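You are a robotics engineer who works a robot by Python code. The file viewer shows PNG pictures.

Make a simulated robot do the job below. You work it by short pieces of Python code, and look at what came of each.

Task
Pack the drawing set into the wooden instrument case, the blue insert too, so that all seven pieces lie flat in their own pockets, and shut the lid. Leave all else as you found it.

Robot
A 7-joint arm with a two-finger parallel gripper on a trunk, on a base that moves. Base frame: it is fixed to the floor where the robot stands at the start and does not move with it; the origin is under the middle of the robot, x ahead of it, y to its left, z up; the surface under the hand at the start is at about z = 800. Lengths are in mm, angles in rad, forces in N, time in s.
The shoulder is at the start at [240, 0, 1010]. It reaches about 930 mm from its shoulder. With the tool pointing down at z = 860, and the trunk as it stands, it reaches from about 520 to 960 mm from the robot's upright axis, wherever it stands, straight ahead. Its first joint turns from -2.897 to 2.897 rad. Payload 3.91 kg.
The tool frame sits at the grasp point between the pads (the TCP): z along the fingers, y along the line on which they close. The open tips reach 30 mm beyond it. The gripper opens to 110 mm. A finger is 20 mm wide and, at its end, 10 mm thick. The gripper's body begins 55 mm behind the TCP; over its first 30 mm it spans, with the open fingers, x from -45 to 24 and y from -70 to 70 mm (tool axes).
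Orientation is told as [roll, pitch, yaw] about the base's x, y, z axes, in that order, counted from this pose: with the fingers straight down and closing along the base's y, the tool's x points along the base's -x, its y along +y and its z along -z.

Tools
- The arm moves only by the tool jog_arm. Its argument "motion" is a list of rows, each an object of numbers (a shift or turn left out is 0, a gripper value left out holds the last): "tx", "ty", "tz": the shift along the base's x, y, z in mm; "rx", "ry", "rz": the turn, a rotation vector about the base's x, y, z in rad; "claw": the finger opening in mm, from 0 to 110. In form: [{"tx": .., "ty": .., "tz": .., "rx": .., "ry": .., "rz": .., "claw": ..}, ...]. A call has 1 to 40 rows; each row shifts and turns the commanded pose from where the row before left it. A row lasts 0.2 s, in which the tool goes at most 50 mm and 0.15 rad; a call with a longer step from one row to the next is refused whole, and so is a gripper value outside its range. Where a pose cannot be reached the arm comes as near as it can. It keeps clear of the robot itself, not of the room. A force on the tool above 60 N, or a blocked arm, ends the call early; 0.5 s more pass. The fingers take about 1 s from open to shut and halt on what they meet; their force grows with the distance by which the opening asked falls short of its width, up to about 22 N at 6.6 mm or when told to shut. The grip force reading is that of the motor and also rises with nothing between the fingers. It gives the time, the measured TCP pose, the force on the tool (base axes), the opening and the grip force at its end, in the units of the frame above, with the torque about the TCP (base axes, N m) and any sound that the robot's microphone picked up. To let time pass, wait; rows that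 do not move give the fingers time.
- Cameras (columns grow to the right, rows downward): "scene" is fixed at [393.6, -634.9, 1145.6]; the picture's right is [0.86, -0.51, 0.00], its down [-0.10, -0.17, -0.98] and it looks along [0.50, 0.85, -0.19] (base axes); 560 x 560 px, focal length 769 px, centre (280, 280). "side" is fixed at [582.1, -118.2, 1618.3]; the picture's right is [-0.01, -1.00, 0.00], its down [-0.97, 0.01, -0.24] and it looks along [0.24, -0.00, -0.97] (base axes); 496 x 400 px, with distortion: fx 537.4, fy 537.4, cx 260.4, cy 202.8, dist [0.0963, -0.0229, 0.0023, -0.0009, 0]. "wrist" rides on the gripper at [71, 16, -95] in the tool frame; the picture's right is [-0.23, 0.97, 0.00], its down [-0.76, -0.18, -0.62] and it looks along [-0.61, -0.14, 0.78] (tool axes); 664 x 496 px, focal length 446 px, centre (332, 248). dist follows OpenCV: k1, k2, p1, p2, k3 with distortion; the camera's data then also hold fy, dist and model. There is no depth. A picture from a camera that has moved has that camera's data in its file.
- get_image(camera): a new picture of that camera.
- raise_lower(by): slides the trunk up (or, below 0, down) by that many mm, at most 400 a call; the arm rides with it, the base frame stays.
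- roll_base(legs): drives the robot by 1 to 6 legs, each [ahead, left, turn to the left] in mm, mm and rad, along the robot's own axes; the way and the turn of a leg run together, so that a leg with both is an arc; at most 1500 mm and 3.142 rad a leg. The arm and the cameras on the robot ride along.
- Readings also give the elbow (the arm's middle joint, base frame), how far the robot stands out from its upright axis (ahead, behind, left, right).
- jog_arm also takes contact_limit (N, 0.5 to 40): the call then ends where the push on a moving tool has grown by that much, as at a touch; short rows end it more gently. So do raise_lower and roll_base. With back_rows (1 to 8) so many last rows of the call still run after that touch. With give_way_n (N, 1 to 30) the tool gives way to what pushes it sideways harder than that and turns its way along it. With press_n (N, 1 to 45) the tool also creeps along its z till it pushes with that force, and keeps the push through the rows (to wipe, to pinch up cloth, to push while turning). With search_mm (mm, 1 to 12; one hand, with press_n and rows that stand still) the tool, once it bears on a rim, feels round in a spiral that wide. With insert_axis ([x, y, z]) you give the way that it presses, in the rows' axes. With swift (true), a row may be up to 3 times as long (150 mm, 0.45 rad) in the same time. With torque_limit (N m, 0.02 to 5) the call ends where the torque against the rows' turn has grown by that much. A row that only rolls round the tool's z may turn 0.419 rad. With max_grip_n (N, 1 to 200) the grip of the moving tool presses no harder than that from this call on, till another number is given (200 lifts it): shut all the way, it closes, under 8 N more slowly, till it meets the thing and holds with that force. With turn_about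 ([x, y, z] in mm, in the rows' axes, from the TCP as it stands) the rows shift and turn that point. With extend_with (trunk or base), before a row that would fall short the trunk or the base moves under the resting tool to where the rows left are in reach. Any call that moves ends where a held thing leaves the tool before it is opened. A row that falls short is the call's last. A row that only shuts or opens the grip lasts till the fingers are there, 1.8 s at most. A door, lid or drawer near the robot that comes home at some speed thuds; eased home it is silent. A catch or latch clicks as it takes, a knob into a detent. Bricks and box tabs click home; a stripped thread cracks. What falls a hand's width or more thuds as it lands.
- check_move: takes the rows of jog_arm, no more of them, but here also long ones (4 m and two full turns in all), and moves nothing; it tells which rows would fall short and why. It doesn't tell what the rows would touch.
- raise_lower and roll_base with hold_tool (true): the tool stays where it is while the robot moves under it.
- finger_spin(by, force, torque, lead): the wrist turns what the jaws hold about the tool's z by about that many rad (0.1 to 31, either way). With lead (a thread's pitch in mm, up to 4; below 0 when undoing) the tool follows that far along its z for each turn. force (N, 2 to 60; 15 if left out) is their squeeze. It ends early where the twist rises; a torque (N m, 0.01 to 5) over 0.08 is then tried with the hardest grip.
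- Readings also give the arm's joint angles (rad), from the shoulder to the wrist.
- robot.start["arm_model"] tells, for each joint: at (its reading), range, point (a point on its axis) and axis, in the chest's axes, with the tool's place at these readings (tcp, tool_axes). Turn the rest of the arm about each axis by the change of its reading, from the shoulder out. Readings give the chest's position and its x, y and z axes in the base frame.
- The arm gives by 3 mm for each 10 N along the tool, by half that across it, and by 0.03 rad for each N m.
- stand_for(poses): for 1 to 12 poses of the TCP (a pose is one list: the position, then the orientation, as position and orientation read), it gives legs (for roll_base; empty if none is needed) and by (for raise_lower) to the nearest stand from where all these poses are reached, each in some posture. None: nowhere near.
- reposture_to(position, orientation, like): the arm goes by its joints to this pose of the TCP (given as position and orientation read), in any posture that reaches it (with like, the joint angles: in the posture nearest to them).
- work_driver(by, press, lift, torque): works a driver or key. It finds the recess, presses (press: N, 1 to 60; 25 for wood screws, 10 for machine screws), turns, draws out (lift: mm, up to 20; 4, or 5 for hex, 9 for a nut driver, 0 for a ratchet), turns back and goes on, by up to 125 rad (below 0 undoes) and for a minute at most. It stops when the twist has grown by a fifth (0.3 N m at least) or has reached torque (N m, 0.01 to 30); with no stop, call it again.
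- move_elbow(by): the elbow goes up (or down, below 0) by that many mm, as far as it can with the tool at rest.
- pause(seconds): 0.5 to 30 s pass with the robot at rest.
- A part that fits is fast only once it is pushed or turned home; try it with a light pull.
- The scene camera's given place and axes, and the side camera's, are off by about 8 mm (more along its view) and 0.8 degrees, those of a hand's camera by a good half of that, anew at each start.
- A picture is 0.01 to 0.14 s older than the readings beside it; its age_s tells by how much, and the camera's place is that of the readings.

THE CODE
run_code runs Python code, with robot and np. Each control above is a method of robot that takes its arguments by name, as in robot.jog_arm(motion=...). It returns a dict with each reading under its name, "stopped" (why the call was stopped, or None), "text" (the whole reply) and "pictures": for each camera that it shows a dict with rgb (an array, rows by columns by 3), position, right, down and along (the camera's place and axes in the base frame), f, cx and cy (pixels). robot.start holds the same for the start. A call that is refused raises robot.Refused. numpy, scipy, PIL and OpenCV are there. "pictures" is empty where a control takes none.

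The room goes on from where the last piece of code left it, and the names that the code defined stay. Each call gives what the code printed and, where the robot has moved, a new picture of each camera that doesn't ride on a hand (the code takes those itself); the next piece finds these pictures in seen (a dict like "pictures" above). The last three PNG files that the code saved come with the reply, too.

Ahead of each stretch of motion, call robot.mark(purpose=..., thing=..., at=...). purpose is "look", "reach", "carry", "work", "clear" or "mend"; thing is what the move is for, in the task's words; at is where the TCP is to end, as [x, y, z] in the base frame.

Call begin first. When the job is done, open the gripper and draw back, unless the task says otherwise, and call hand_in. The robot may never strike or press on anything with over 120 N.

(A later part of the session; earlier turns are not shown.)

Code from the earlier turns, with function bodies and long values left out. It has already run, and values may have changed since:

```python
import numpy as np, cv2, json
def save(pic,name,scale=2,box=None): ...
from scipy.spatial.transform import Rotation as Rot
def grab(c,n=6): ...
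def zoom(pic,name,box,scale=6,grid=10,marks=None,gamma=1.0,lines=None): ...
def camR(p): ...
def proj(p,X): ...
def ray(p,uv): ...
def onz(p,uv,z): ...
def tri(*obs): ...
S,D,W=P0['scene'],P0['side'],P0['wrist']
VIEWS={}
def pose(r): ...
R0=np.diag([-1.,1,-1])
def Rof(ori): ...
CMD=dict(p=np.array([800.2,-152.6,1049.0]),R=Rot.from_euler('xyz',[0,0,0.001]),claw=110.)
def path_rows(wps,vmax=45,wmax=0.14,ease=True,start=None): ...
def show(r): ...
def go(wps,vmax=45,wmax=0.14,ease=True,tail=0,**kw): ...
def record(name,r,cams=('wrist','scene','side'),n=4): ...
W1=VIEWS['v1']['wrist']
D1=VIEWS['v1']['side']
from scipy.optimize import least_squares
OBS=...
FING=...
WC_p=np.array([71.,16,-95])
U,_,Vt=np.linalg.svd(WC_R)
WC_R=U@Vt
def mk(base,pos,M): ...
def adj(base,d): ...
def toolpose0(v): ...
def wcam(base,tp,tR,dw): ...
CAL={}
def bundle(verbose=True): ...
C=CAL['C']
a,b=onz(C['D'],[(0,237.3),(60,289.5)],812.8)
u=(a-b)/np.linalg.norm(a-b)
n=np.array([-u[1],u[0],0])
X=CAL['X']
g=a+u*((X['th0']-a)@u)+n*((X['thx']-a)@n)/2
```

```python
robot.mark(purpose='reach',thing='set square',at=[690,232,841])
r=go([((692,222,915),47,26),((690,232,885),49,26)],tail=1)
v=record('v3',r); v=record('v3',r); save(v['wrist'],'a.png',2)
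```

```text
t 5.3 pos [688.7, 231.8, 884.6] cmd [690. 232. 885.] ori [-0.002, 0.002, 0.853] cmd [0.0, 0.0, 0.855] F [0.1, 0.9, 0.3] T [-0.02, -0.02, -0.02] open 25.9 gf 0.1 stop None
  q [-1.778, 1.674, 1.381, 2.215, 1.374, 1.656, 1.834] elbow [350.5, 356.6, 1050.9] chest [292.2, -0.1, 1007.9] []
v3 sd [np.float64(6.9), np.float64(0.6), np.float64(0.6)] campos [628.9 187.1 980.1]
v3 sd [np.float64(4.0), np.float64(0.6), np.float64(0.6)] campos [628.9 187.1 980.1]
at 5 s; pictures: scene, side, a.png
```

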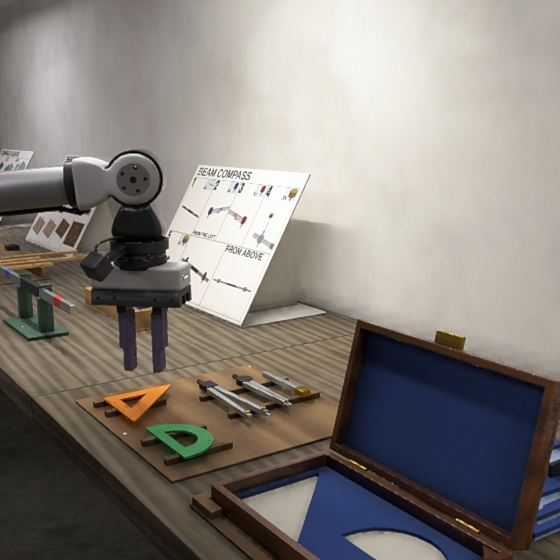

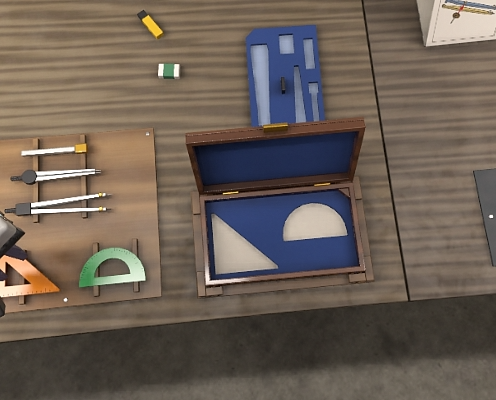

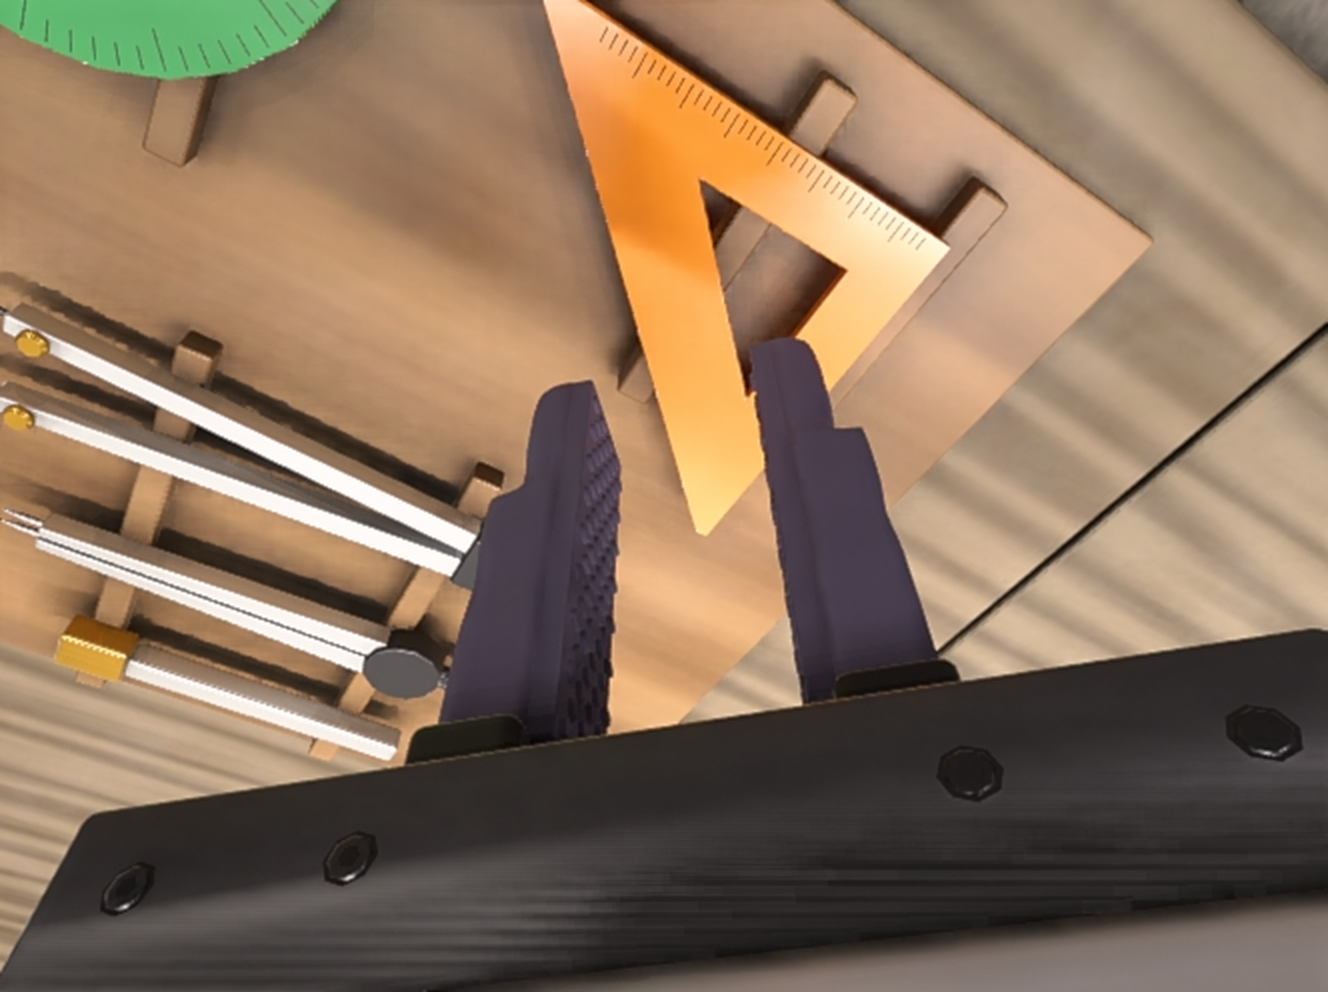

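```python
W3=VIEWS['v3']['wrist']
zoom(W3,'a.png',(260,0,520,280),4.5)
zoom(W3,'b.png',(0,130,270,390),4.5)
zoom(VIEWS['v3']['scene'],'c.png',(85,330,225,470),8,gamma=0.8)
```

```text
at 5 s; pictures: a.png, b.png, c.png
```

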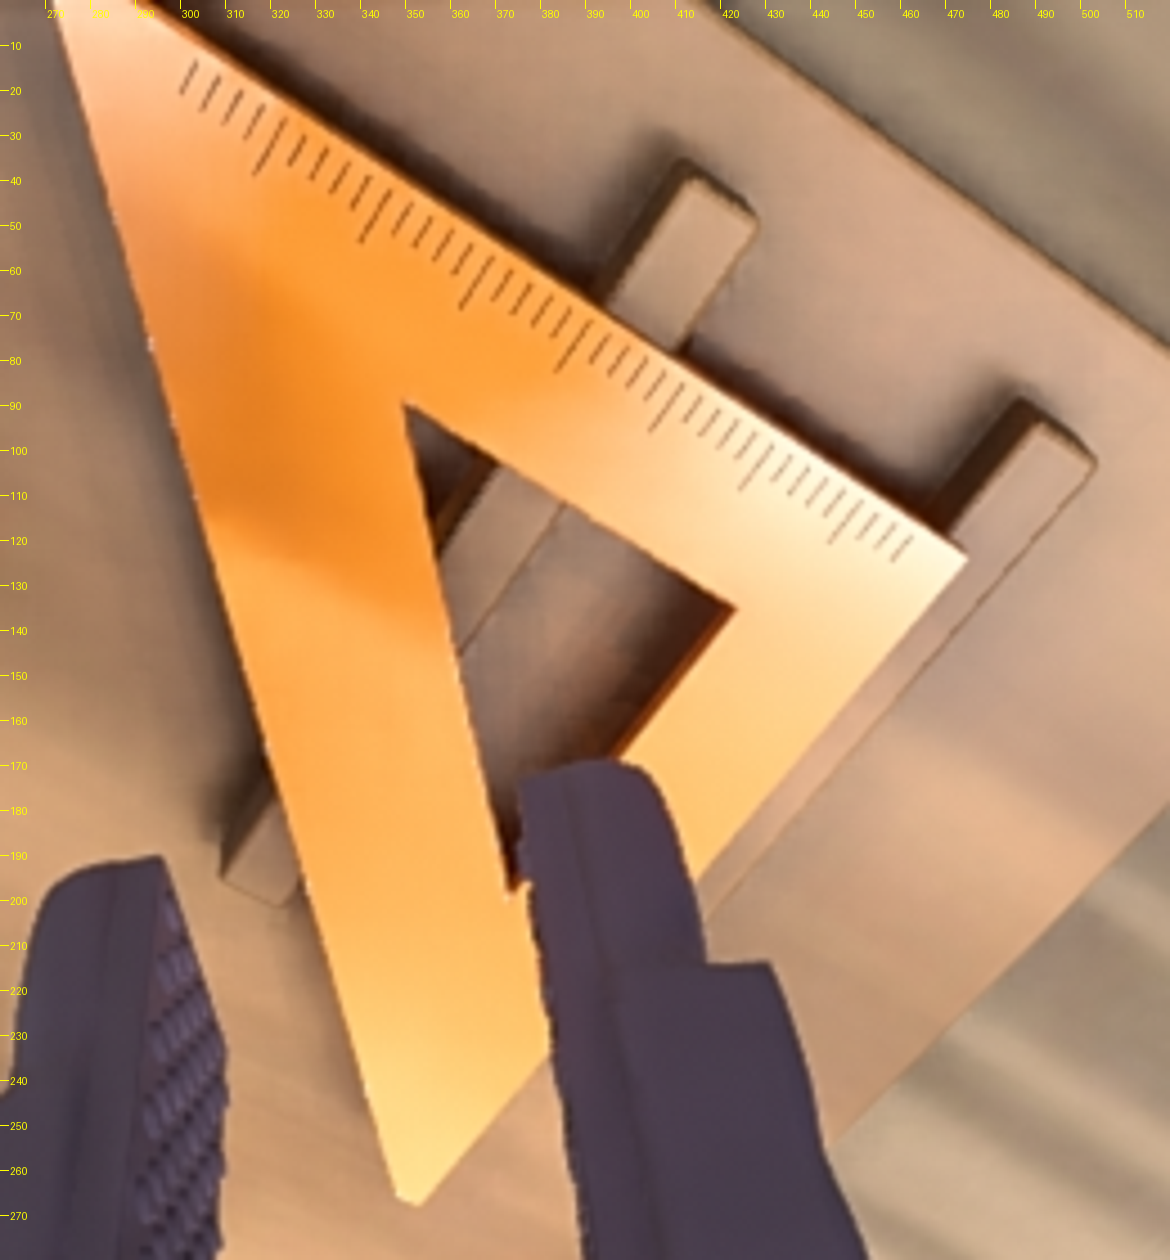

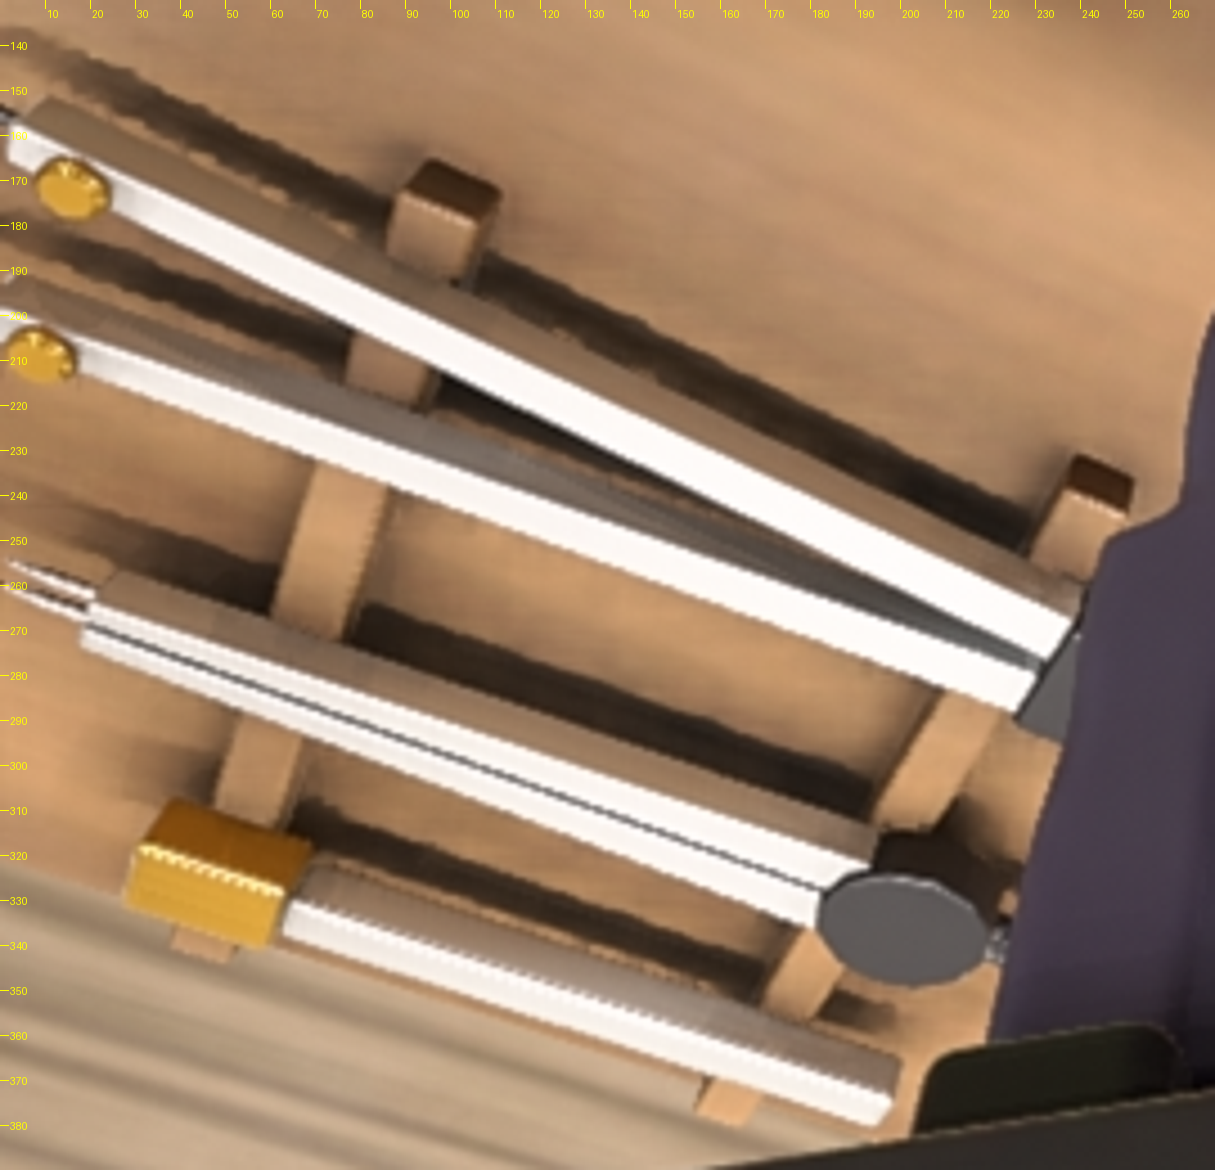

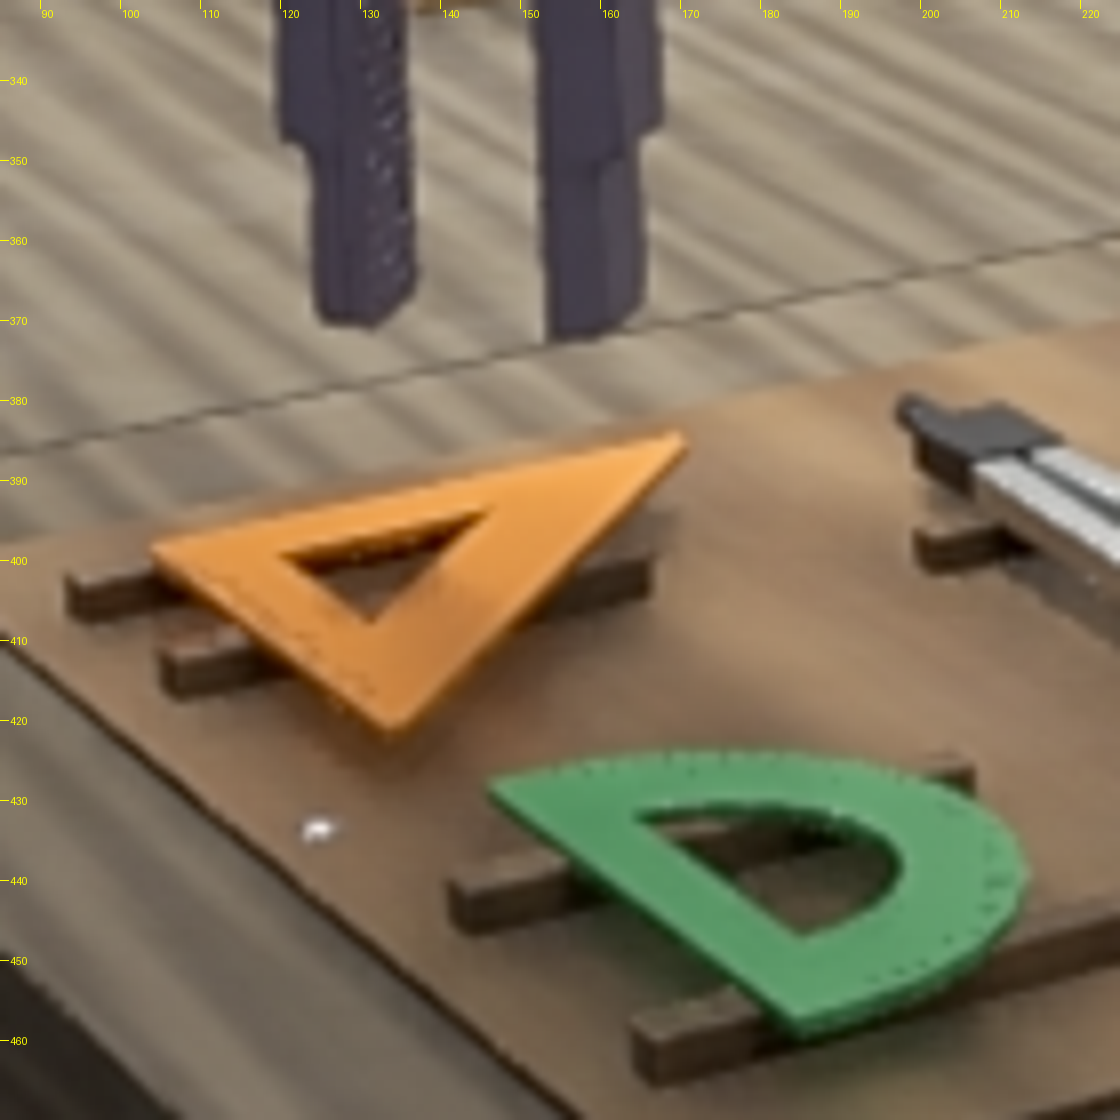

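```python
OBS['thy']['v3']=(349.5,89);OBS['th0']['v3']=(423.8,135);OBS['thx']['v3']=(372.7,200)
OBS['tra']=dict(v3=(475,123.8),S=(103.7,398.5))
OBS['brassA']['v3']=(16,172.3);OBS['brassB']['v3']=(9,209.3);OBS['divhead']['v3']=(200.5,336.6)
OBS['penEndN']=dict(v3=(198.3,374.7),v2=(563.3,274.3));OBS['penEndF']=dict(v3=(194.5,380.3),v2=(559.3,280.7))
OBS['cHeadF']=dict(v3=(225.7,289.5),v2=(591.8,196.7))
OBS['matFL']=dict(v3=(577,119.5),S=(75.5,401.3))
LEVEL=[['thy','th0','thx','tra','pL','pR','phL','phR'],['pinBR','pinBL','pinF'],['cOutFL','cInFL','cInFR','cInBL'],['hingeL','hingeR'],['lidIBL','lidIBR'],['lidITL','lidITR'],['brassA','brassB'],['ppL','ppR','pt0'],['insC','erFL','erFR','cham'],['penEndN','penEndF']]
TOOLOBS=[('v3','S',(9.3,-12.95,30),(153.3,372.5)),('v3','S',(-9.3,12.95,30),(137,366.5)),('v0','S',(9.3,55.1,30),(222,292)),('v0','S',(-9.3,55.1,30),(242.3,289.5)),('v0','S',(9.3,-55.1,30),(293,322))]
def toolpose0(v):
    Rt=Rof(v['ori']); Rc=camR(v['wrist']).T@WC_R
    Rs=[Rt,Rc]; Ps=[v['pos']]
    if v.get('cmd') is not None and not v.get('loaded'): Rs+=[v['cmdR'].as_matrix()@R0]; Ps+=[v['cmd']]
    Rm=Rot.from_matrix(Rs).mean().as_matrix(); Ps.append(v['wrist']['position']-Rm@WC_p)
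    return np.mean(Ps,0),Rm
def bundle(verbose=True):
    vs=sorted({k for o in OBS.values() for k in o if k not in 'SD'}); names=list(OBS)
    base={k:toolpose0(VIEWS[k]) for k in vs}
    def unpack(x):
        C=dict(S=adj(S,x[0:6]),D=adj(D,x[6:12])); dw=x[12:18]; TP={}
        for i,k in enumerate(vs):
            d=x[20+6*i:26+6*i]; TP[k]=(base[k][0]+d[:3],Rot.from_rotvec(d[3:]).as_matrix()@base[k][1])
            C[k]=wcam(VIEWS[k]['wrist'],*TP[k],dw)
        return C,dw,TP,x[20+6*len(vs):].reshape(-1,3)
    byc={c:([i for i,n in enumerate(names) if c in OBS[n]],np.array([OBS[n][c] for n in names if c in OBS[n]],float)) for c in ['S','D']+vs}
    lv=[[names.index(n) for n in L if n in names] for L in LEVEL]
    def res(x):
        C,dw,TP,X=unpack(x); o=[]
        for c,(ii,uv) in byc.items(): o.append(((proj(C[c],X[ii])-uv)/0.4).ravel())
        cw=wcam(W,np.zeros(3),np.eye(3),dw)
        o.append(((proj(cw,[(f[0][0]*(1+x[19]/10),f[0][1],30+x[18]) for f in FING])-np.array([f[1] for f in FING]))/1.0).ravel())
        for k,c,pt,uv in TOOLOBS: o.append((proj(C[c],TP[k][0]+TP[k][1]@(np.array(pt)+[0,0,x[18]]))-uv)/0.6)
        for L in lv: o.append((X[L,2]-X[L,2].mean())/0.15)
        o+= [x[0:3]/12,x[3:6]/0.015,x[6:9]/12,x[9:12]/0.015,dw[:3]/8,dw[3:]/0.01,x[18:20]/0.5]
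        d=x[20:20+6*len(vs)].reshape(-1,6); o+=[(d[:,:3]/0.5).ravel(),(d[:,3:]/0.001).ravel()]
        return np.concatenate(o)
    x=np.zeros(20+6*len(vs)+3*len(names))
    if 'x' in CAL: x[:20]=CAL['x'][:20]
    C=unpack(x)[0]
    x[20+6*len(vs):]=np.concatenate([tri(*[(C[c],uv) for c,uv in OBS[n].items()])[0] for n in names])
    s=least_squares(res,x,loss='soft_l1',x_scale='jac'); x=s.x
    C,dw,TP,X=unpack(x); cov=np.linalg.inv(s.jac.T@s.jac); sd=np.sqrt(np.diag(cov))
    CAL.update(x=x,C=C,dw=dw,TP=TP,X=dict(zip(names,X)))
    print('cost',s.cost,'S',x[:3],np.degrees(x[3:6]),'D',x[6:9],np.degrees(x[9:12]));print('W',dw[:3],np.degrees(dw[3:]),'sd',sd[12:15],np.degrees(sd[15:18]),'fing',x[18:20])
    for i,k in enumerate(vs): print(k,TP[k][0],x[20+6*i:23+6*i],x[23+6*i:26+6*i]*1000)
    cw=wcam(W,np.zeros(3),np.eye(3),dw); print('fingres',(proj(cw,[(f[0][0]*(1+x[19]/10),f[0][1],30+x[18]) for f in FING])-np.array([f[1] for f in FING])).ravel())
    print('toolres',[np.round(proj(C[c],TP[k][0]+TP[k][1]@(np.array(pt)+[0,0,x[18]]))-uv,1).tolist() for k,c,pt,uv in TOOLOBS])
    for j,n in enumerate(names):
        rr={c:np.round(proj(C[c],X[j])-uv,1).tolist() for c,uv in OBS[n].items()}
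        if verbose or np.abs(list(rr.values())).max()>0.9: print(n,X[j],sd[20+6*len(vs)+3*j:][:3],rr)
bundle()
C=CAL['C'];X=CAL['X'];z=X['th0'][2]
tp,tR=CAL['TP']['v3']
pts=onz(C['v3'],[(272,0),(348,265.7),(352.8,267.8),(349.5,89),(423.8,135),(372.7,200),(475,123.8)],z);print(pts);print((pts-tp)@tR)
```

```text
cost 42.78628031136736 S [-11.79  -4.29   3.7 ] [-0.04  0.65  0.46] D [ 5.   -1.2  -2.65] [ 0.39  0.2  -0.59]
W [12.56 -0.22 -7.7 ] [-0.48  0.23  0.19] sd [0.55 0.44 0.68] [0.11 0.17 0.13] fing [ 0.02 -0.61]
v0 [ 648.13 -153.89 1048.94] [-0.12  0.2  -0.25] [0.32 0.34 0.05]
v1 [ 799.65 -152.19 1048.56] [-0.23  0.35  0.53] [-0.09  0.03 -0.12]
v2 [ 735.46   20.18 1000.39] [ 0.3  -0.12 -0.07] [ 0.18 -0.41  0.44]
v3 [688.9  230.77 884.84] [ 0.08 -0.49 -0.07] [-0.31 -0.13 -0.09]
fingres [ 0.43 -0.97  0.57  0.   -1.07  1.25 -1.08  1.45  1.49 -0.78  1.01 -0.76 -3.56  0.18]
toolres [[-1.0, -0.5], [0.9, -0.2], [-0.4, 0.0], [0.1, -0.1], [-0.1, -0.3]]
hingeL [792.67 -72.8  824.3 ] [0.68 0.57 0.94] {'S': [-0.1, -0.2], 'v0': [-0.0, -0.2], 'D': [-0.0, 0.1], 'v1': [-0.5, 0.3], 'v2': [0.3, -0.1]}
hingeR [ 802.86 -212.52  824.26] [0.84 0.68 0.94] {'S': [0.1, -0.3], 'v0': [-0.1, -0.1], 'D': [0.0, -0.1], 'v1': [0.0, -0.1]}
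cOutFL [653.89 -35.79 822.99] [0.55 0.58 0.89] {'S': [0.2, 0.1], 'v0': [0.1, 0.0], 'D': [-0.0, 1.0]}
cInFL [661.83 -42.32 823.03] [0.55 0.57 0.89] {'S': [0.1, 0.5], 'v0': [0.1, 0.0], 'D': [-0.0, 0.1]}
cInFR [ 677.75 -262.23  822.99] [0.84 0.76 0.9 ] {'v0': [0.1, -0.0], 'D': [0.1, 0.0]}
cInBL [781.47 -33.53 822.95] [0.7  0.56 0.89] {'S': [-0.0, -0.4], 'v2': [-0.0, 0.1], 'D': [0.2, 0.7]}
lidIBL [793.26 -32.67 830.48] [0.68 0.57 0.95] {'S': [-0.0, 0.3], 'v2': [0.0, 0.1]}
lidIBR [ 809.6  -252.17  830.42] [0.9  0.76 0.95] {'S': [-0.3, -0.0], 'v0': [-0.1, 0.2], 'v1': [-0.1, 0.1]}
lidITL [824.84 -30.38 947.09] [0.56 0.49 0.81] {'S': [0.1, -0.1], 'v1': [0.0, -0.1], 'v2': [0.1, 0.1], 'D': [0.3, -0.0]}
lidITR [ 840.64 -250.02  947.11] [0.93 0.86 0.82] {'S': [0.1, 0.1], 'D': [-0.1, 0.1]}
lidOTL [827.08 -22.23 953.06] [0.73 0.71 1.03] {'S': [0.3, 0.9], 'v1': [0.5, -0.0], 'v2': [-1.0, -0.2], 'D': [-0.8, -0.5]}
pinBR [899.16  60.18 802.08] [1.03 0.81 1.03] {'D': [-0.0, -0.1], 'v1': [0.1, 0.1], 'v2': [-0.1, -0.2]}
pinBL [879.69 318.41 802.06] [1.24 1.7  1.04] {'S': [0.1, -0.5], 'v2': [0.0, -0.1]}
pinF [640.74 171.96 802.09] [0.76 1.04 1.03] {'S': [0.3, 0.1], 'D': [-0.2, 0.3]}
brassA [774.36 123.63 818.45] [0.63 0.67 0.92] {'S': [-0.1, 0.6], 'D': [0.1, 0.1], 'v2': [0.0, 0.0], 'v3': [-0.0, 0.1]}
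brassB [796.14 125.26 818.41] [0.67 0.7  0.91] {'S': [-0.1, 0.3], 'D': [-0.1, 0.1], 'v2': [0.2, 0.2], 'v3': [-0.1, 0.0]}
divhead [826.94 233.35 817.29] [0.86 0.9  1.03] {'S': [-0.3, 0.0], 'D': [-0.4, -0.2], 'v2': [-0.1, 0.1], 'v3': [-0.1, -0.1]}
pL [658.2  150.07 812.77] [0.66 0.88 0.9 ] {'S': [-0.2, -0.1], 'D': [0.1, -0.2]}
pR [664.94  53.73 812.78] [0.62 0.76 0.9 ] {'S': [-0.1, -0.0], 'D': [0.1, -0.1]}
phL [671.47 128.86 812.78] [0.69 0.85 0.9 ] {'S': [-0.2, -0.0], 'D': [0.1, -0.3]}
phR [675.48  77.04 812.76] [0.63 0.79 0.9 ] {'S': [-0.1, -0.1], 'D': [0.1, -0.1]}
thx [699.47 258.12 812.78] [0.67 0.91 0.9 ] {'S': [0.8, -0.2], 'D': [0.3, -0.4], 'v3': [0.3, -0.1]}
th0 [662.55 255.43 812.78] [0.6  0.88 0.9 ] {'S': [-0.4, 0.1], 'D': [0.1, 0.2], 'v3': [-0.1, 0.1]}
thy [665.29 218.79 812.8 ] [0.57 0.78 0.9 ] {'S': [0.2, 0.3], 'D': [-0.2, 0.0], 'v3': [0.0, -0.0]}
ppL [ 718.95 -151.58  810.25] [0.73 0.6  0.97] {'S': [0.1, 0.0], 'v0': [-0.0, -0.2], 'D': [-0.1, -0.2]}
ppR [ 726.29 -248.38  810.23] [0.93 0.78 0.99] {'v0': [-0.1, 0.2], 'D': [-0.4, 0.2]}
pt0 [671.61 -49.61 810.24] [0.62 0.62 0.99] {'v0': [0.1, -0.1], 'D': [0.8, -0.4]}
insC [1083.42 -216.9   805.05] [2.02 1.13 1.62] {'D': [-0.1, -0.2], 'v1': [-0.7, -0.2], 'v2': [0.2, 0.1]}
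erFL [1067.42 -154.56  805.03] [1.9  0.99 1.62] {'D': [0.0, 0.3], 'v1': [-0.1, 0.1], 'v2': [0.1, 0.1]}
erFR [1068.73 -177.76  805.02] [1.91 1.02 1.62] {'D': [-0.0, 0.2], 'v1': [0.2, 0.1], 'v2': [-0.2, 0.0]}
cham [1079.06 -113.81  805.05] [1.95 1.   1.62] {'D': [0.1, -0.3], 'v1': [-0.0, -0.2], 'v2': [0.0, 0.0]}
tra [646.67 269.15 812.77] [0.6  0.93 0.9 ] {'v3': [0.0, -0.0], 'S': [0.1, -0.1]}
penEndN [861.98 248.33 816.26] [1.05 0.99 1.14] {'v3': [0.1, -0.2], 'v2': [-0.1, 0.2]}
penEndF [869.19 248.9  816.2 ] [1.07 1.   1.14] {'v3': [-0.1, 0.1], 'v2': [0.2, -0.1]}
cHeadF [785.76 228.16 816.78] [0.85 0.86 1.1 ] {'v3': [0.0, 0.1], 'v2': [-0.1, -0.2]}
matFL [621.15 309.93 801.02] [0.65 1.21 1.2 ] {'v3': [-0.0, 0.0], 'S': [-0.2, -0.0]}
[[656.48 178.45 812.78]
 [737.94 272.71 812.78]
 [737.64 275.59 812.78]
 [665.31 218.79 812.78]
 [662.49 255.42 812.78]
 [699.6  258.08 812.78]
 [646.68 269.15 812.78]]
[[ 60.73  -9.86  72.08]
 [-63.85  -9.24  72.08]
 [-65.82  -7.12  72.07]
 [ 24.53  10.02  72.04]
 [ -1.2   36.23  72.  ]
 [-27.61  10.02  72.04]
 [ -1.15  57.16  71.96]]
at 5 s; pictures: none, as the robot has not moved
```

```python
tgt=CMD['p']+[0.6,1.0,0]
r=go([((tgt[0],tgt[1],845.5),49.1)],vmax=25)
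def touch(dz,step=0.6,limit=2.5,**kw):
    n=int(np.ceil(abs(dz)/step)); 
    r=robot.jog_arm(motion=[dict(tz=dz/n)]*n,contact_limit=limit,**kw)
    print(r['text'] if r['stopped'] else 'no touch')
    if not r['stopped']: CMD['p']=CMD['p']+[0,0,dz]
    show(r); return r
r=touch(-7.5)
v=record('v4',r); v=record('v4',r); save(v['wrist'],'a.png',2)
zoom(v['scene'],'b.png',(85,350,225,470),8,gamma=0.8)
```

```text
t 6.3 pos [689.1, 232.4, 845.3] cmd [690.6 233.  845.5] ori [0.0, 0.0, 0.853] cmd [0.0, 0.0, 0.857] F [0.5, -0.3, -0.5] T [-0.03, 0.01, -0.02] open 25.9 gf 0.1 stop None
  q [-1.78, 1.628, 1.473, 2.232, 1.466, 1.611, 1.833] elbow [352.0, 359.7, 1032.1] chest [292.3, -0.1, 1007.8] []
clock: 8.8
position: [689.3, 234.2, 842.6]
orientation: [0.0, 0.0, 0.853]
ft_force: [-0.5, 0.4, 1.0]
ft_torque: [-0.02, -0.01, 0.01]
opening: 25.9
gripper_force: 0.1
joint angles: [-1.777, 1.625, 1.48, 2.229, 1.475, 1.606, 1.833]
elbow: [353.4, 356.8, 1028.9]
joints allow a turn about the tool's z of: [1.047, -4.887]
trunk travel left (down, up): [-522.0, 160.0]
robot x, y, heading: [150.2, -0.3, 0.003]
stands out: [597.0, 340.0, 425.0, 340.0]
chest position: [292.2, -0.1, 1007.8]
chest axes: [[1.0, 0.002, 0.0], [-0.002, 1.0, 0.0], [0.0, 0.0, 1.0]]
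stopped in row 10: the force on the tool changed by as much as was asked; the commanded pose now lies on the row's line, as far along as the tool got
t 8.8 pos [689.3, 234.2, 842.6] cmd [690.6 233.  845.5] ori [0.0, 0.0, 0.853] cmd [0.0, 0.0, 0.857] F [-0.5, 0.4, 1.0] T [-0.02, -0.01, 0.01] open 25.9 gf 0.1 stop stopped in row 10: the force on the tool changed by as much as was asked; the commanded pose now lies on the row's line, as far along as the tool got
  q [-1.777, 1.625, 1.48, 2.229, 1.475, 1.606, 1.833] elbow [353.4, 356.8, 1028.9] chest [292.2, -0.1, 1007.8] []
v4 sd [np.float64(2.8), np.float64(0.6), np.float64(0.6)] campos [631.  189.8 937.1]
v4 sd [np.float64(4.5), np.float64(0.6), np.float64(0.6)] campos [631.  189.8 937.1]
at 9 s; pictures: scene, side, a.png, b.png
```

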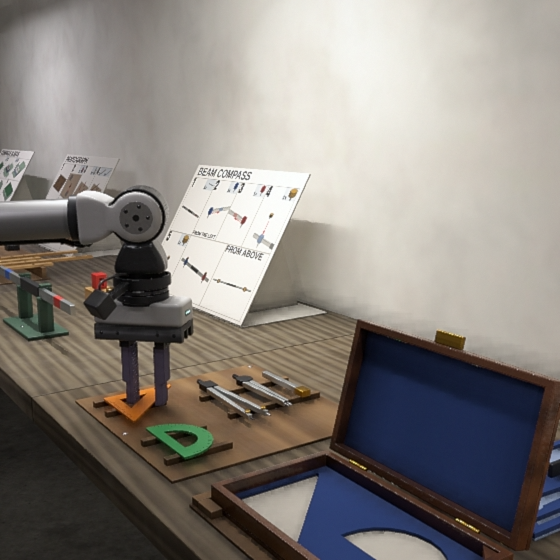

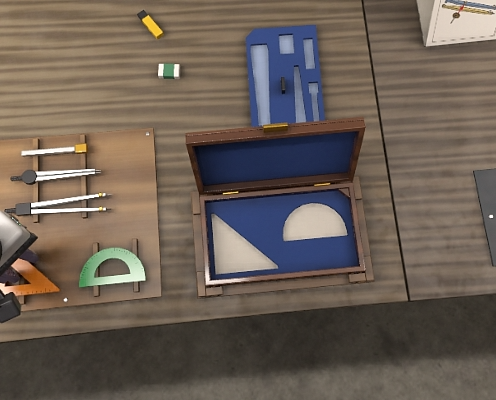

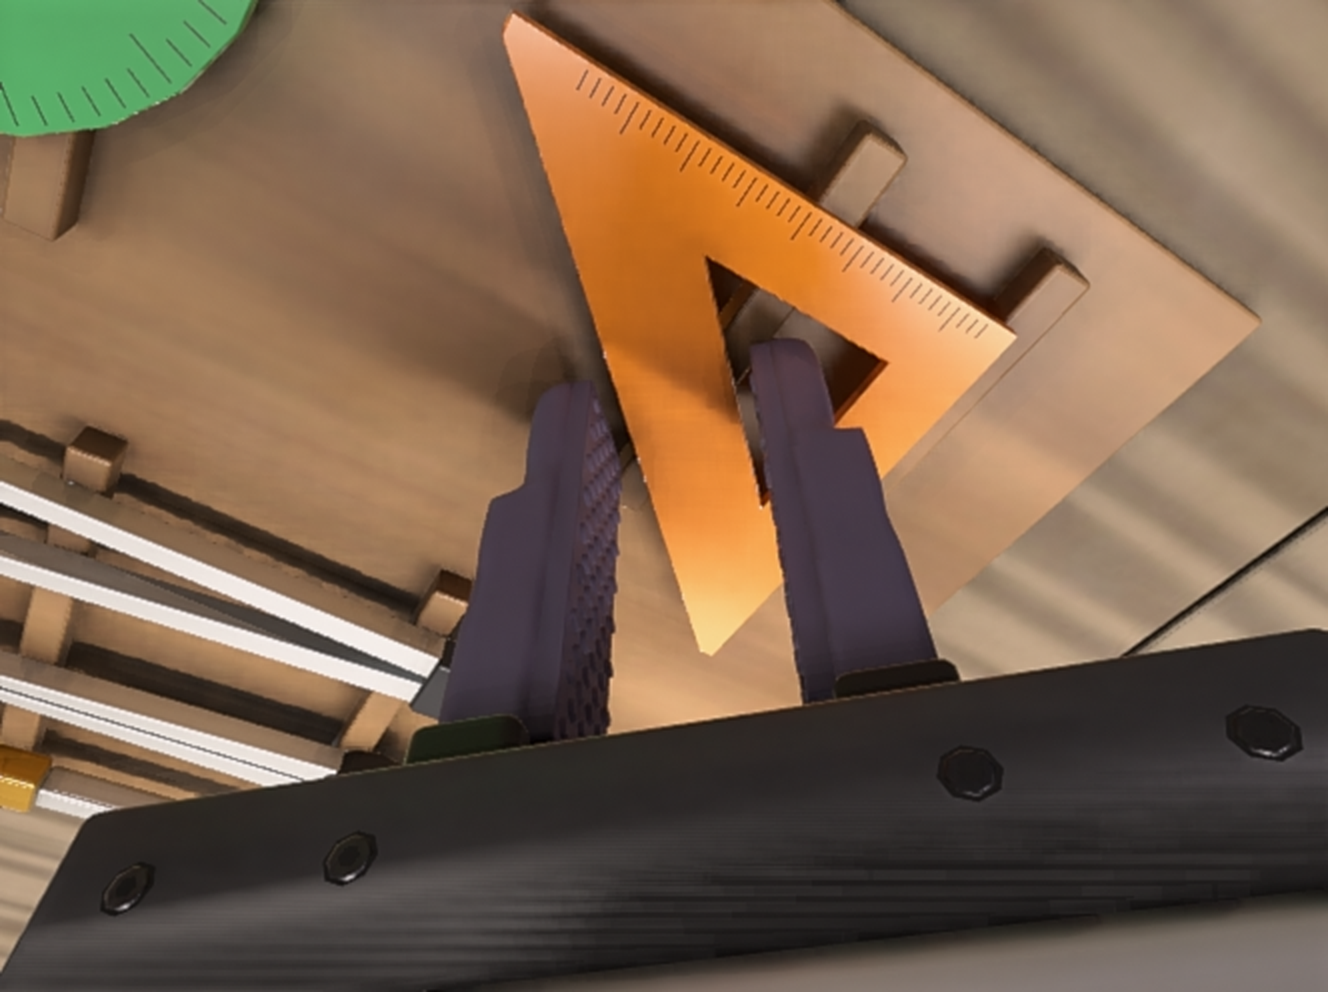

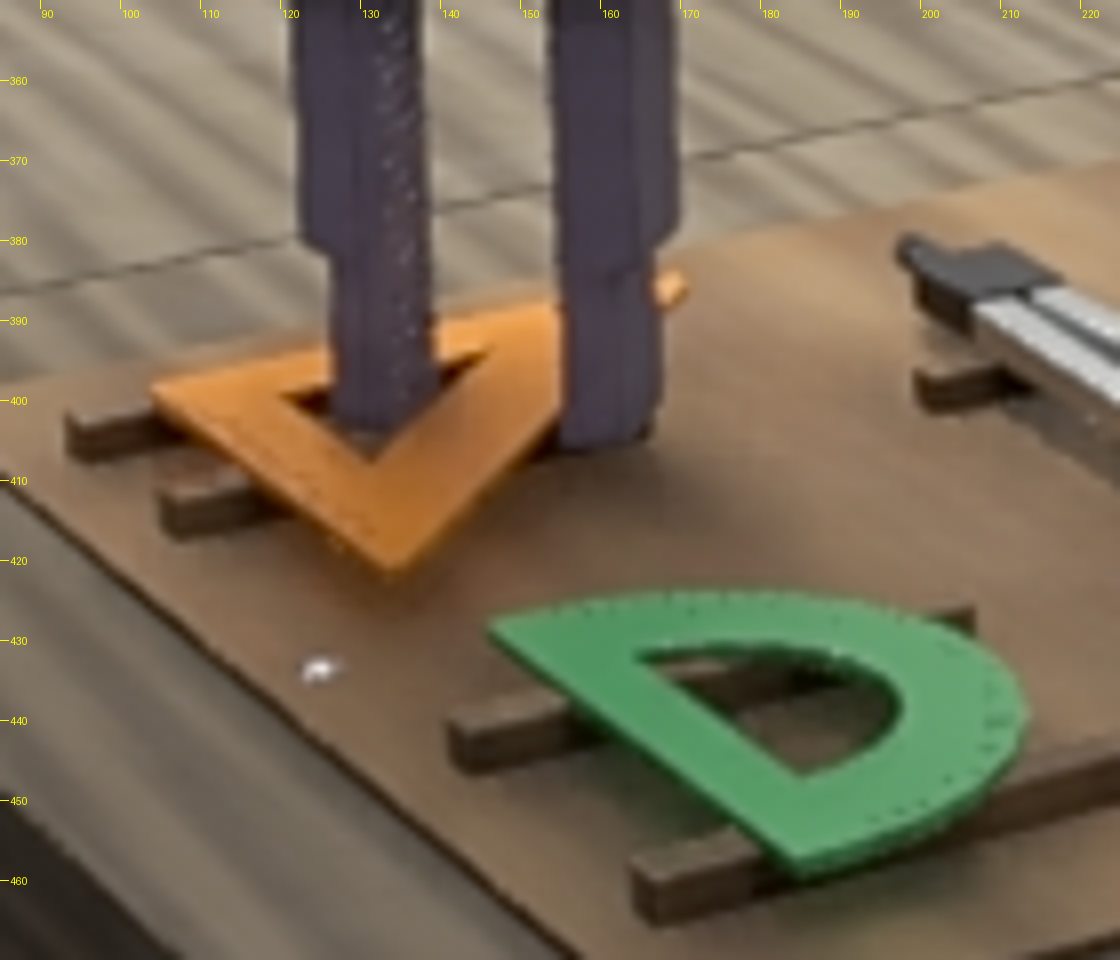

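```python
W4=VIEWS['v4']['wrist'];VIEWS['v4']['loaded']=True
zoom(W4,'a.png',(240,0,520,190),4.5)
zoom(W4,'b.png',(255,150,455,340),6,gamma=0.7)
```

```text
at 9 s; pictures: a.png, b.png
```

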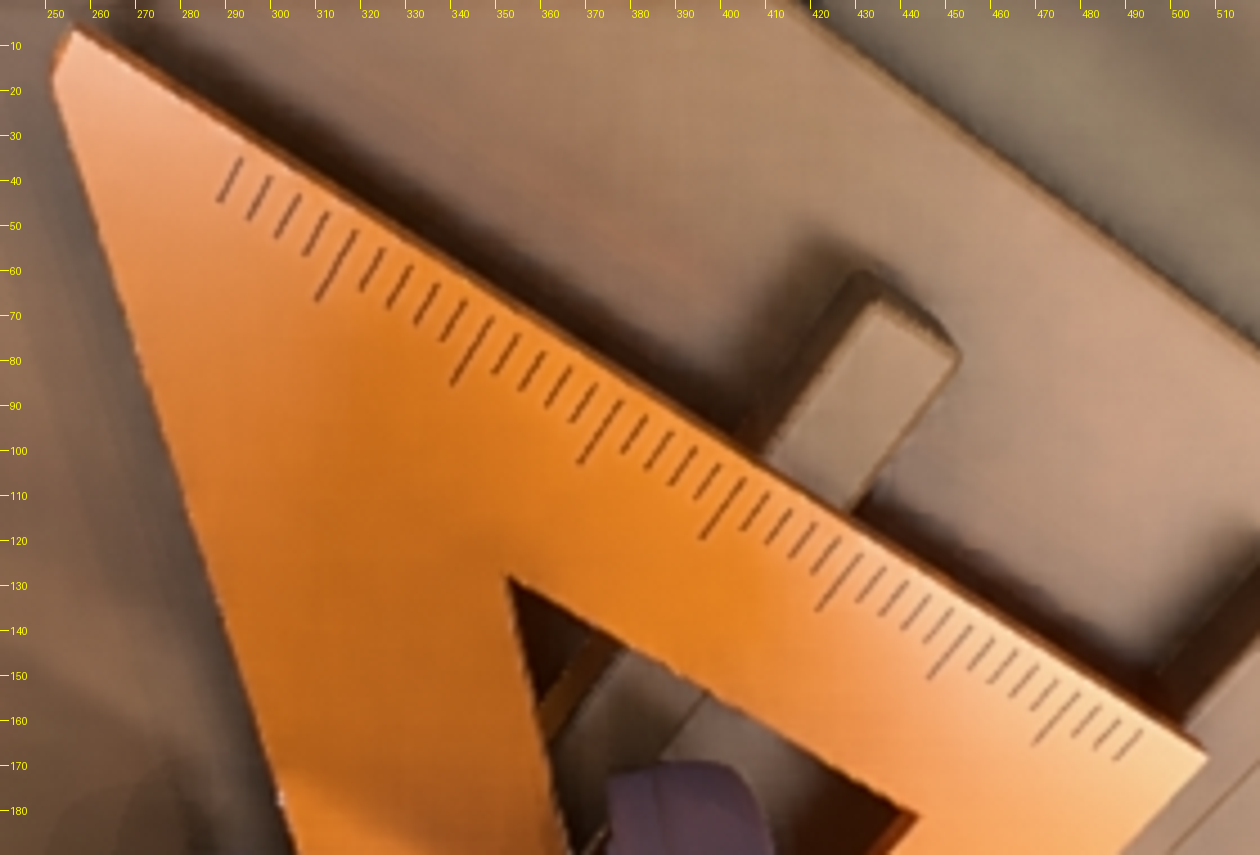

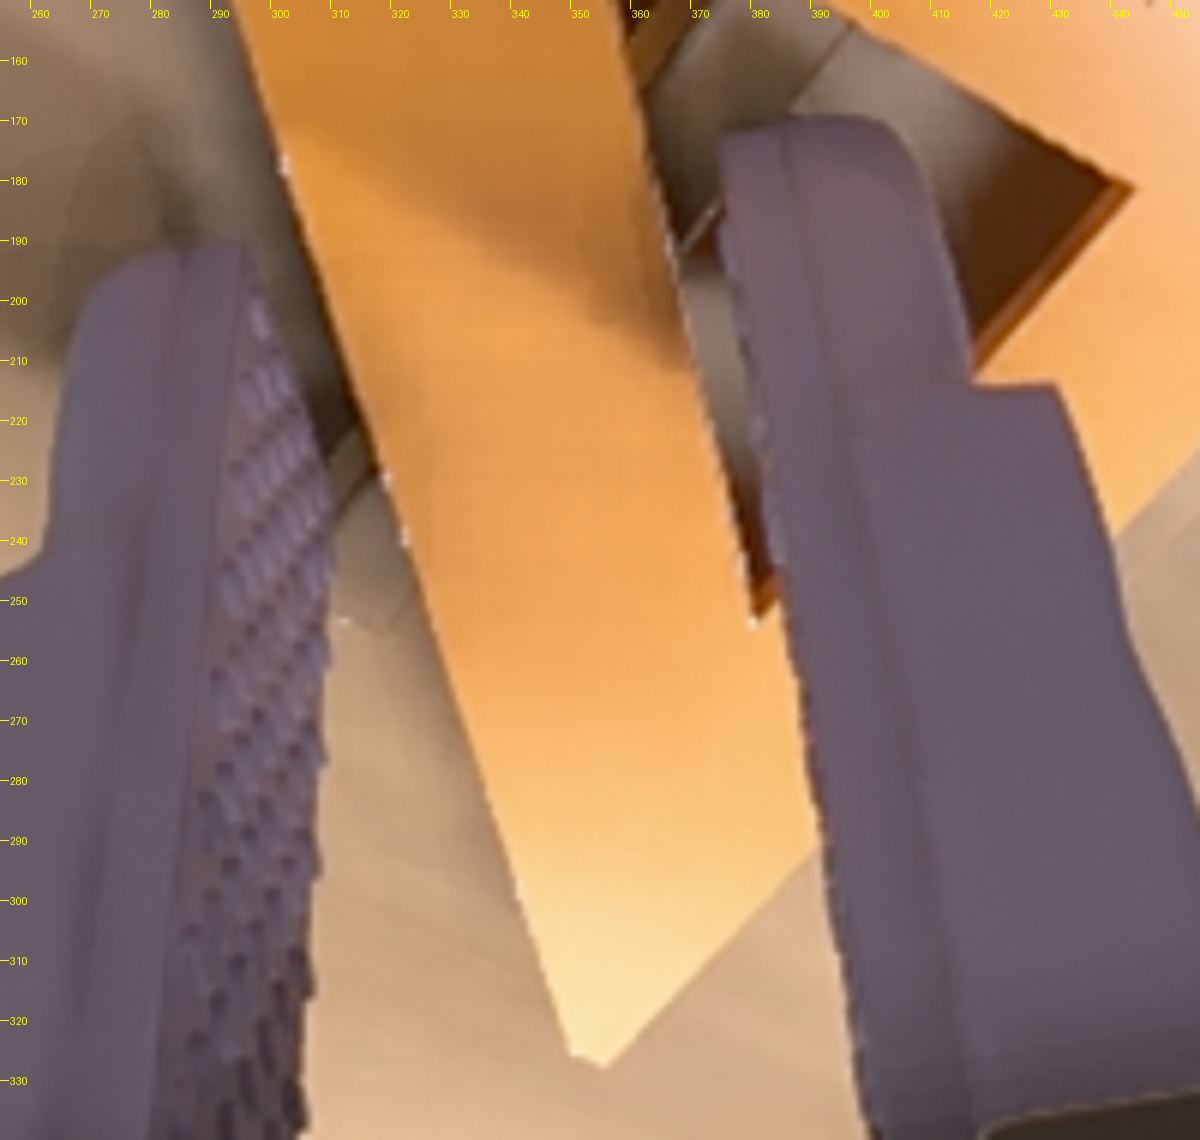

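```python
OBS['thy']['v4']=(352.6,127.8);OBS['th0']['v4']=(444.3,181.2);OBS['thx']['v4']=(380.6,254);OBS['tra']['v4']=(508.5,168.5)
OBS['tx1']=dict(v3=(348,265.7),v4=(350,325.5));OBS['tx2']=dict(v3=(352.8,267.8),v4=(355.7,328))
OBS['railA']=dict(v3=(428.5,50),v4=(453.7,79),S=(105,411.3))
OBS['railB']=dict(v3=(413,38.5),v4=(435,66),S=(107.3,413))
OBS['matFL']['v4']=(631,160.5)
LEVEL[0]+=['tx1','tx2'];LEVEL.append(['railA','railB'])
TOOLOBS+=[('v4','S',(9.3,-12.95,30),(155,406))]
bundle(False)
C=CAL['C'];X=CAL['X'];tp,tR=CAL['TP']['v4']
for n in ['thy','th0','thx','tra','tx1','tx2','railA','railB','matFL','pinF','ppL','cInFL','insC']: print(n,X[n],(X[n]-tp)@tR)
```

```text
cost 50.241815683753316 S [-10.89  -4.35   3.61] [0.   0.7  0.53] D [ 4.99 -1.54 -2.61] [ 0.43  0.21 -0.54]
W [12.61 -0.44 -7.88] [-0.54  0.26  0.13] sd [0.54 0.43 0.68] [0.1  0.17 0.13] fing [ 0.02 -0.59]
v0 [ 648.12 -153.91 1049.08] [-0.13  0.19 -0.11] [0.3  0.38 0.02]
v1 [ 799.61 -152.09 1048.51] [-0.26  0.46  0.48] [-0.05  0.13 -0.13]
v2 [ 735.36   20.34 1000.42] [ 0.19  0.03 -0.04] [ 0.26 -0.47  0.5 ]
v3 [688.53 231.07 885.11] [-0.28 -0.2   0.2 ] [-0.15  0.01 -0.67]
v4 [690.39 233.04 841.79] [ 0.81 -0.49 -0.61] [-0.13 -0.19  0.6 ]
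fingres [ 0.48 -1.06  0.59 -0.01 -1.26  1.37 -1.31  1.59  1.54 -0.81  1.01 -0.74 -3.57  0.2 ]
toolres [[-0.9, -0.4], [1.0, -0.1], [-0.4, 0.1], [0.2, -0.1], [-0.2, -0.3], [-0.2, -1.0]]
cOutFL [653.6  -35.57 823.31] [0.55 0.55 0.85] {'S': [0.2, 0.1], 'v0': [0.1, 0.1], 'D': [-0.0, 1.0]}
lidOTL [826.8  -21.97 953.22] [0.72 0.71 1.03] {'S': [0.3, 0.9], 'v1': [0.6, -0.0], 'v2': [-1.0, -0.2], 'D': [-0.8, -0.5]}
thy [664.87 218.99 813.25] [27.41  9.98 28.5 ]
th0 [662.02 255.58 813.22] [ 1.72 36.19 28.58]
thx [698.8  258.24 813.22] [-24.48  10.23  28.61]
tra [646.2  269.4  813.22] [ 1.72 57.2  28.58]
tx1 [737.37 272.92 813.22] [-60.9   -9.16  28.67]
tx2 [737.14 275.87 813.23] [-62.96  -7.05  28.67]
railA [636.57 235.32 809.45] [33.73 42.04 32.29]
railB [637.05 228.04 809.47] [38.89 36.89 32.26]
matFL [620.67 310.18 801.68] [-12.2  103.25  40.14]
pinF [640.26 172.14 802.52] [78.9  -2.29 39.15]
ppL [ 718.75 -151.28  810.51] [ 270.92 -274.12   30.86]
cInFL [661.55 -42.1  823.34] [ 226.26 -159.22   18.1 ]
insC [1083.43 -216.26  804.72] [  80.04 -591.57   36.94]
at 9 s; pictures: none, as the robot has not moved
```

```python
r=robot.pause(seconds=1.0); print(r['text'])
```

```text
clock: 9.8
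position: [689.4, 234.3, 842.6]
orientation: [0.0, 0.0, 0.853]
ft_force: [0.0, 0.3, -0.7]
mean force: [0.04, 0.17, -0.08]
ft_torque: [0.02, 0.01, 0.05]
opening: 25.9
gripper_force: 0.0
joint angles: [-1.777, 1.625, 1.48, 2.231, 1.475, 1.606, 1.833]
elbow: [353.4, 356.8, 1028.9]
trunk travel left (down, up): [-522.0, 160.0]
robot x, y, heading: [150.2, -0.3, 0.003]
stands out: [597.0, 340.0, 425.0, 340.0]
chest position: [292.2, -0.1, 1007.8]
chest axes: [[1.0, 0.002, 0.0], [-0.002, 1.0, 0.0], [0.0, 0.0, 1.0]]
at 10 s; pictures: scene, side
```

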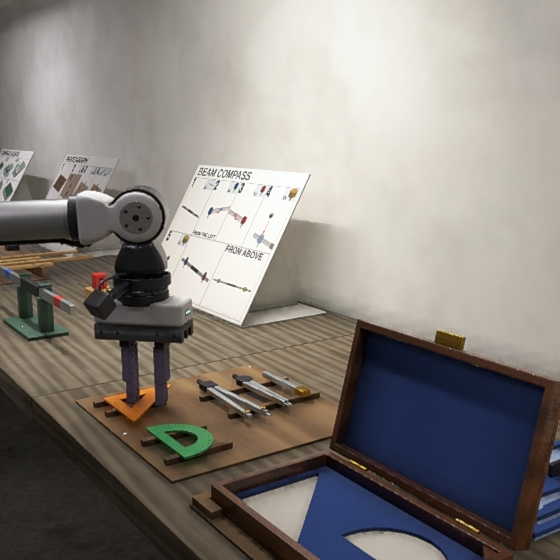

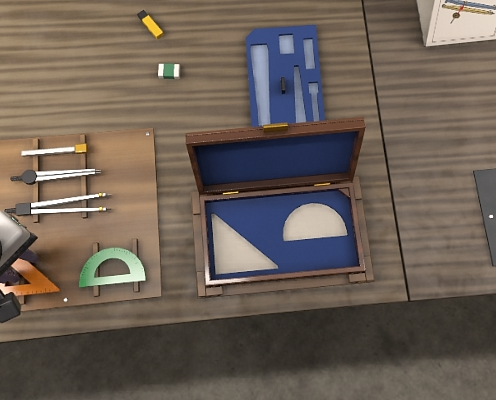

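```python
CMD['p']=np.array([690.6,233.0,841.9])
r=go([(CMD['p']+[0,0,-1.5],)],tail=4); print(r.get('mean force'))
v=record('v5',r,cams=('wrist',)); v=record('v5',r,cams=('wrist',))
zoom(v['wrist'],'b.png',(255,110,525,340),4.5,gamma=0.7)
```

```text
t 10.8 pos [689.4, 234.3, 842.5] cmd [690.6 233.  840.4] ori [-0.001, -0.004, 0.854] cmd [0.0, 0.0, 0.857] F [0.5, -0.3, 4.8] T [0.02, 0.08, 0.0] open 25.7 gf 0.1 stop None
  q [-1.777, 1.627, 1.482, 2.229, 1.475, 1.606, 1.833] elbow [353.4, 356.8, 1028.9] chest [292.0, -0.2, 1007.9] []
[0.23, 0.08, 5.13]
v5 sd [np.float64(5.1)] campos [631.2 189.7 937.1]
v5 sd [np.float64(1.5)] campos [631.2 189.7 937.1]
at 11 s; pictures: scene, side, b.png
```

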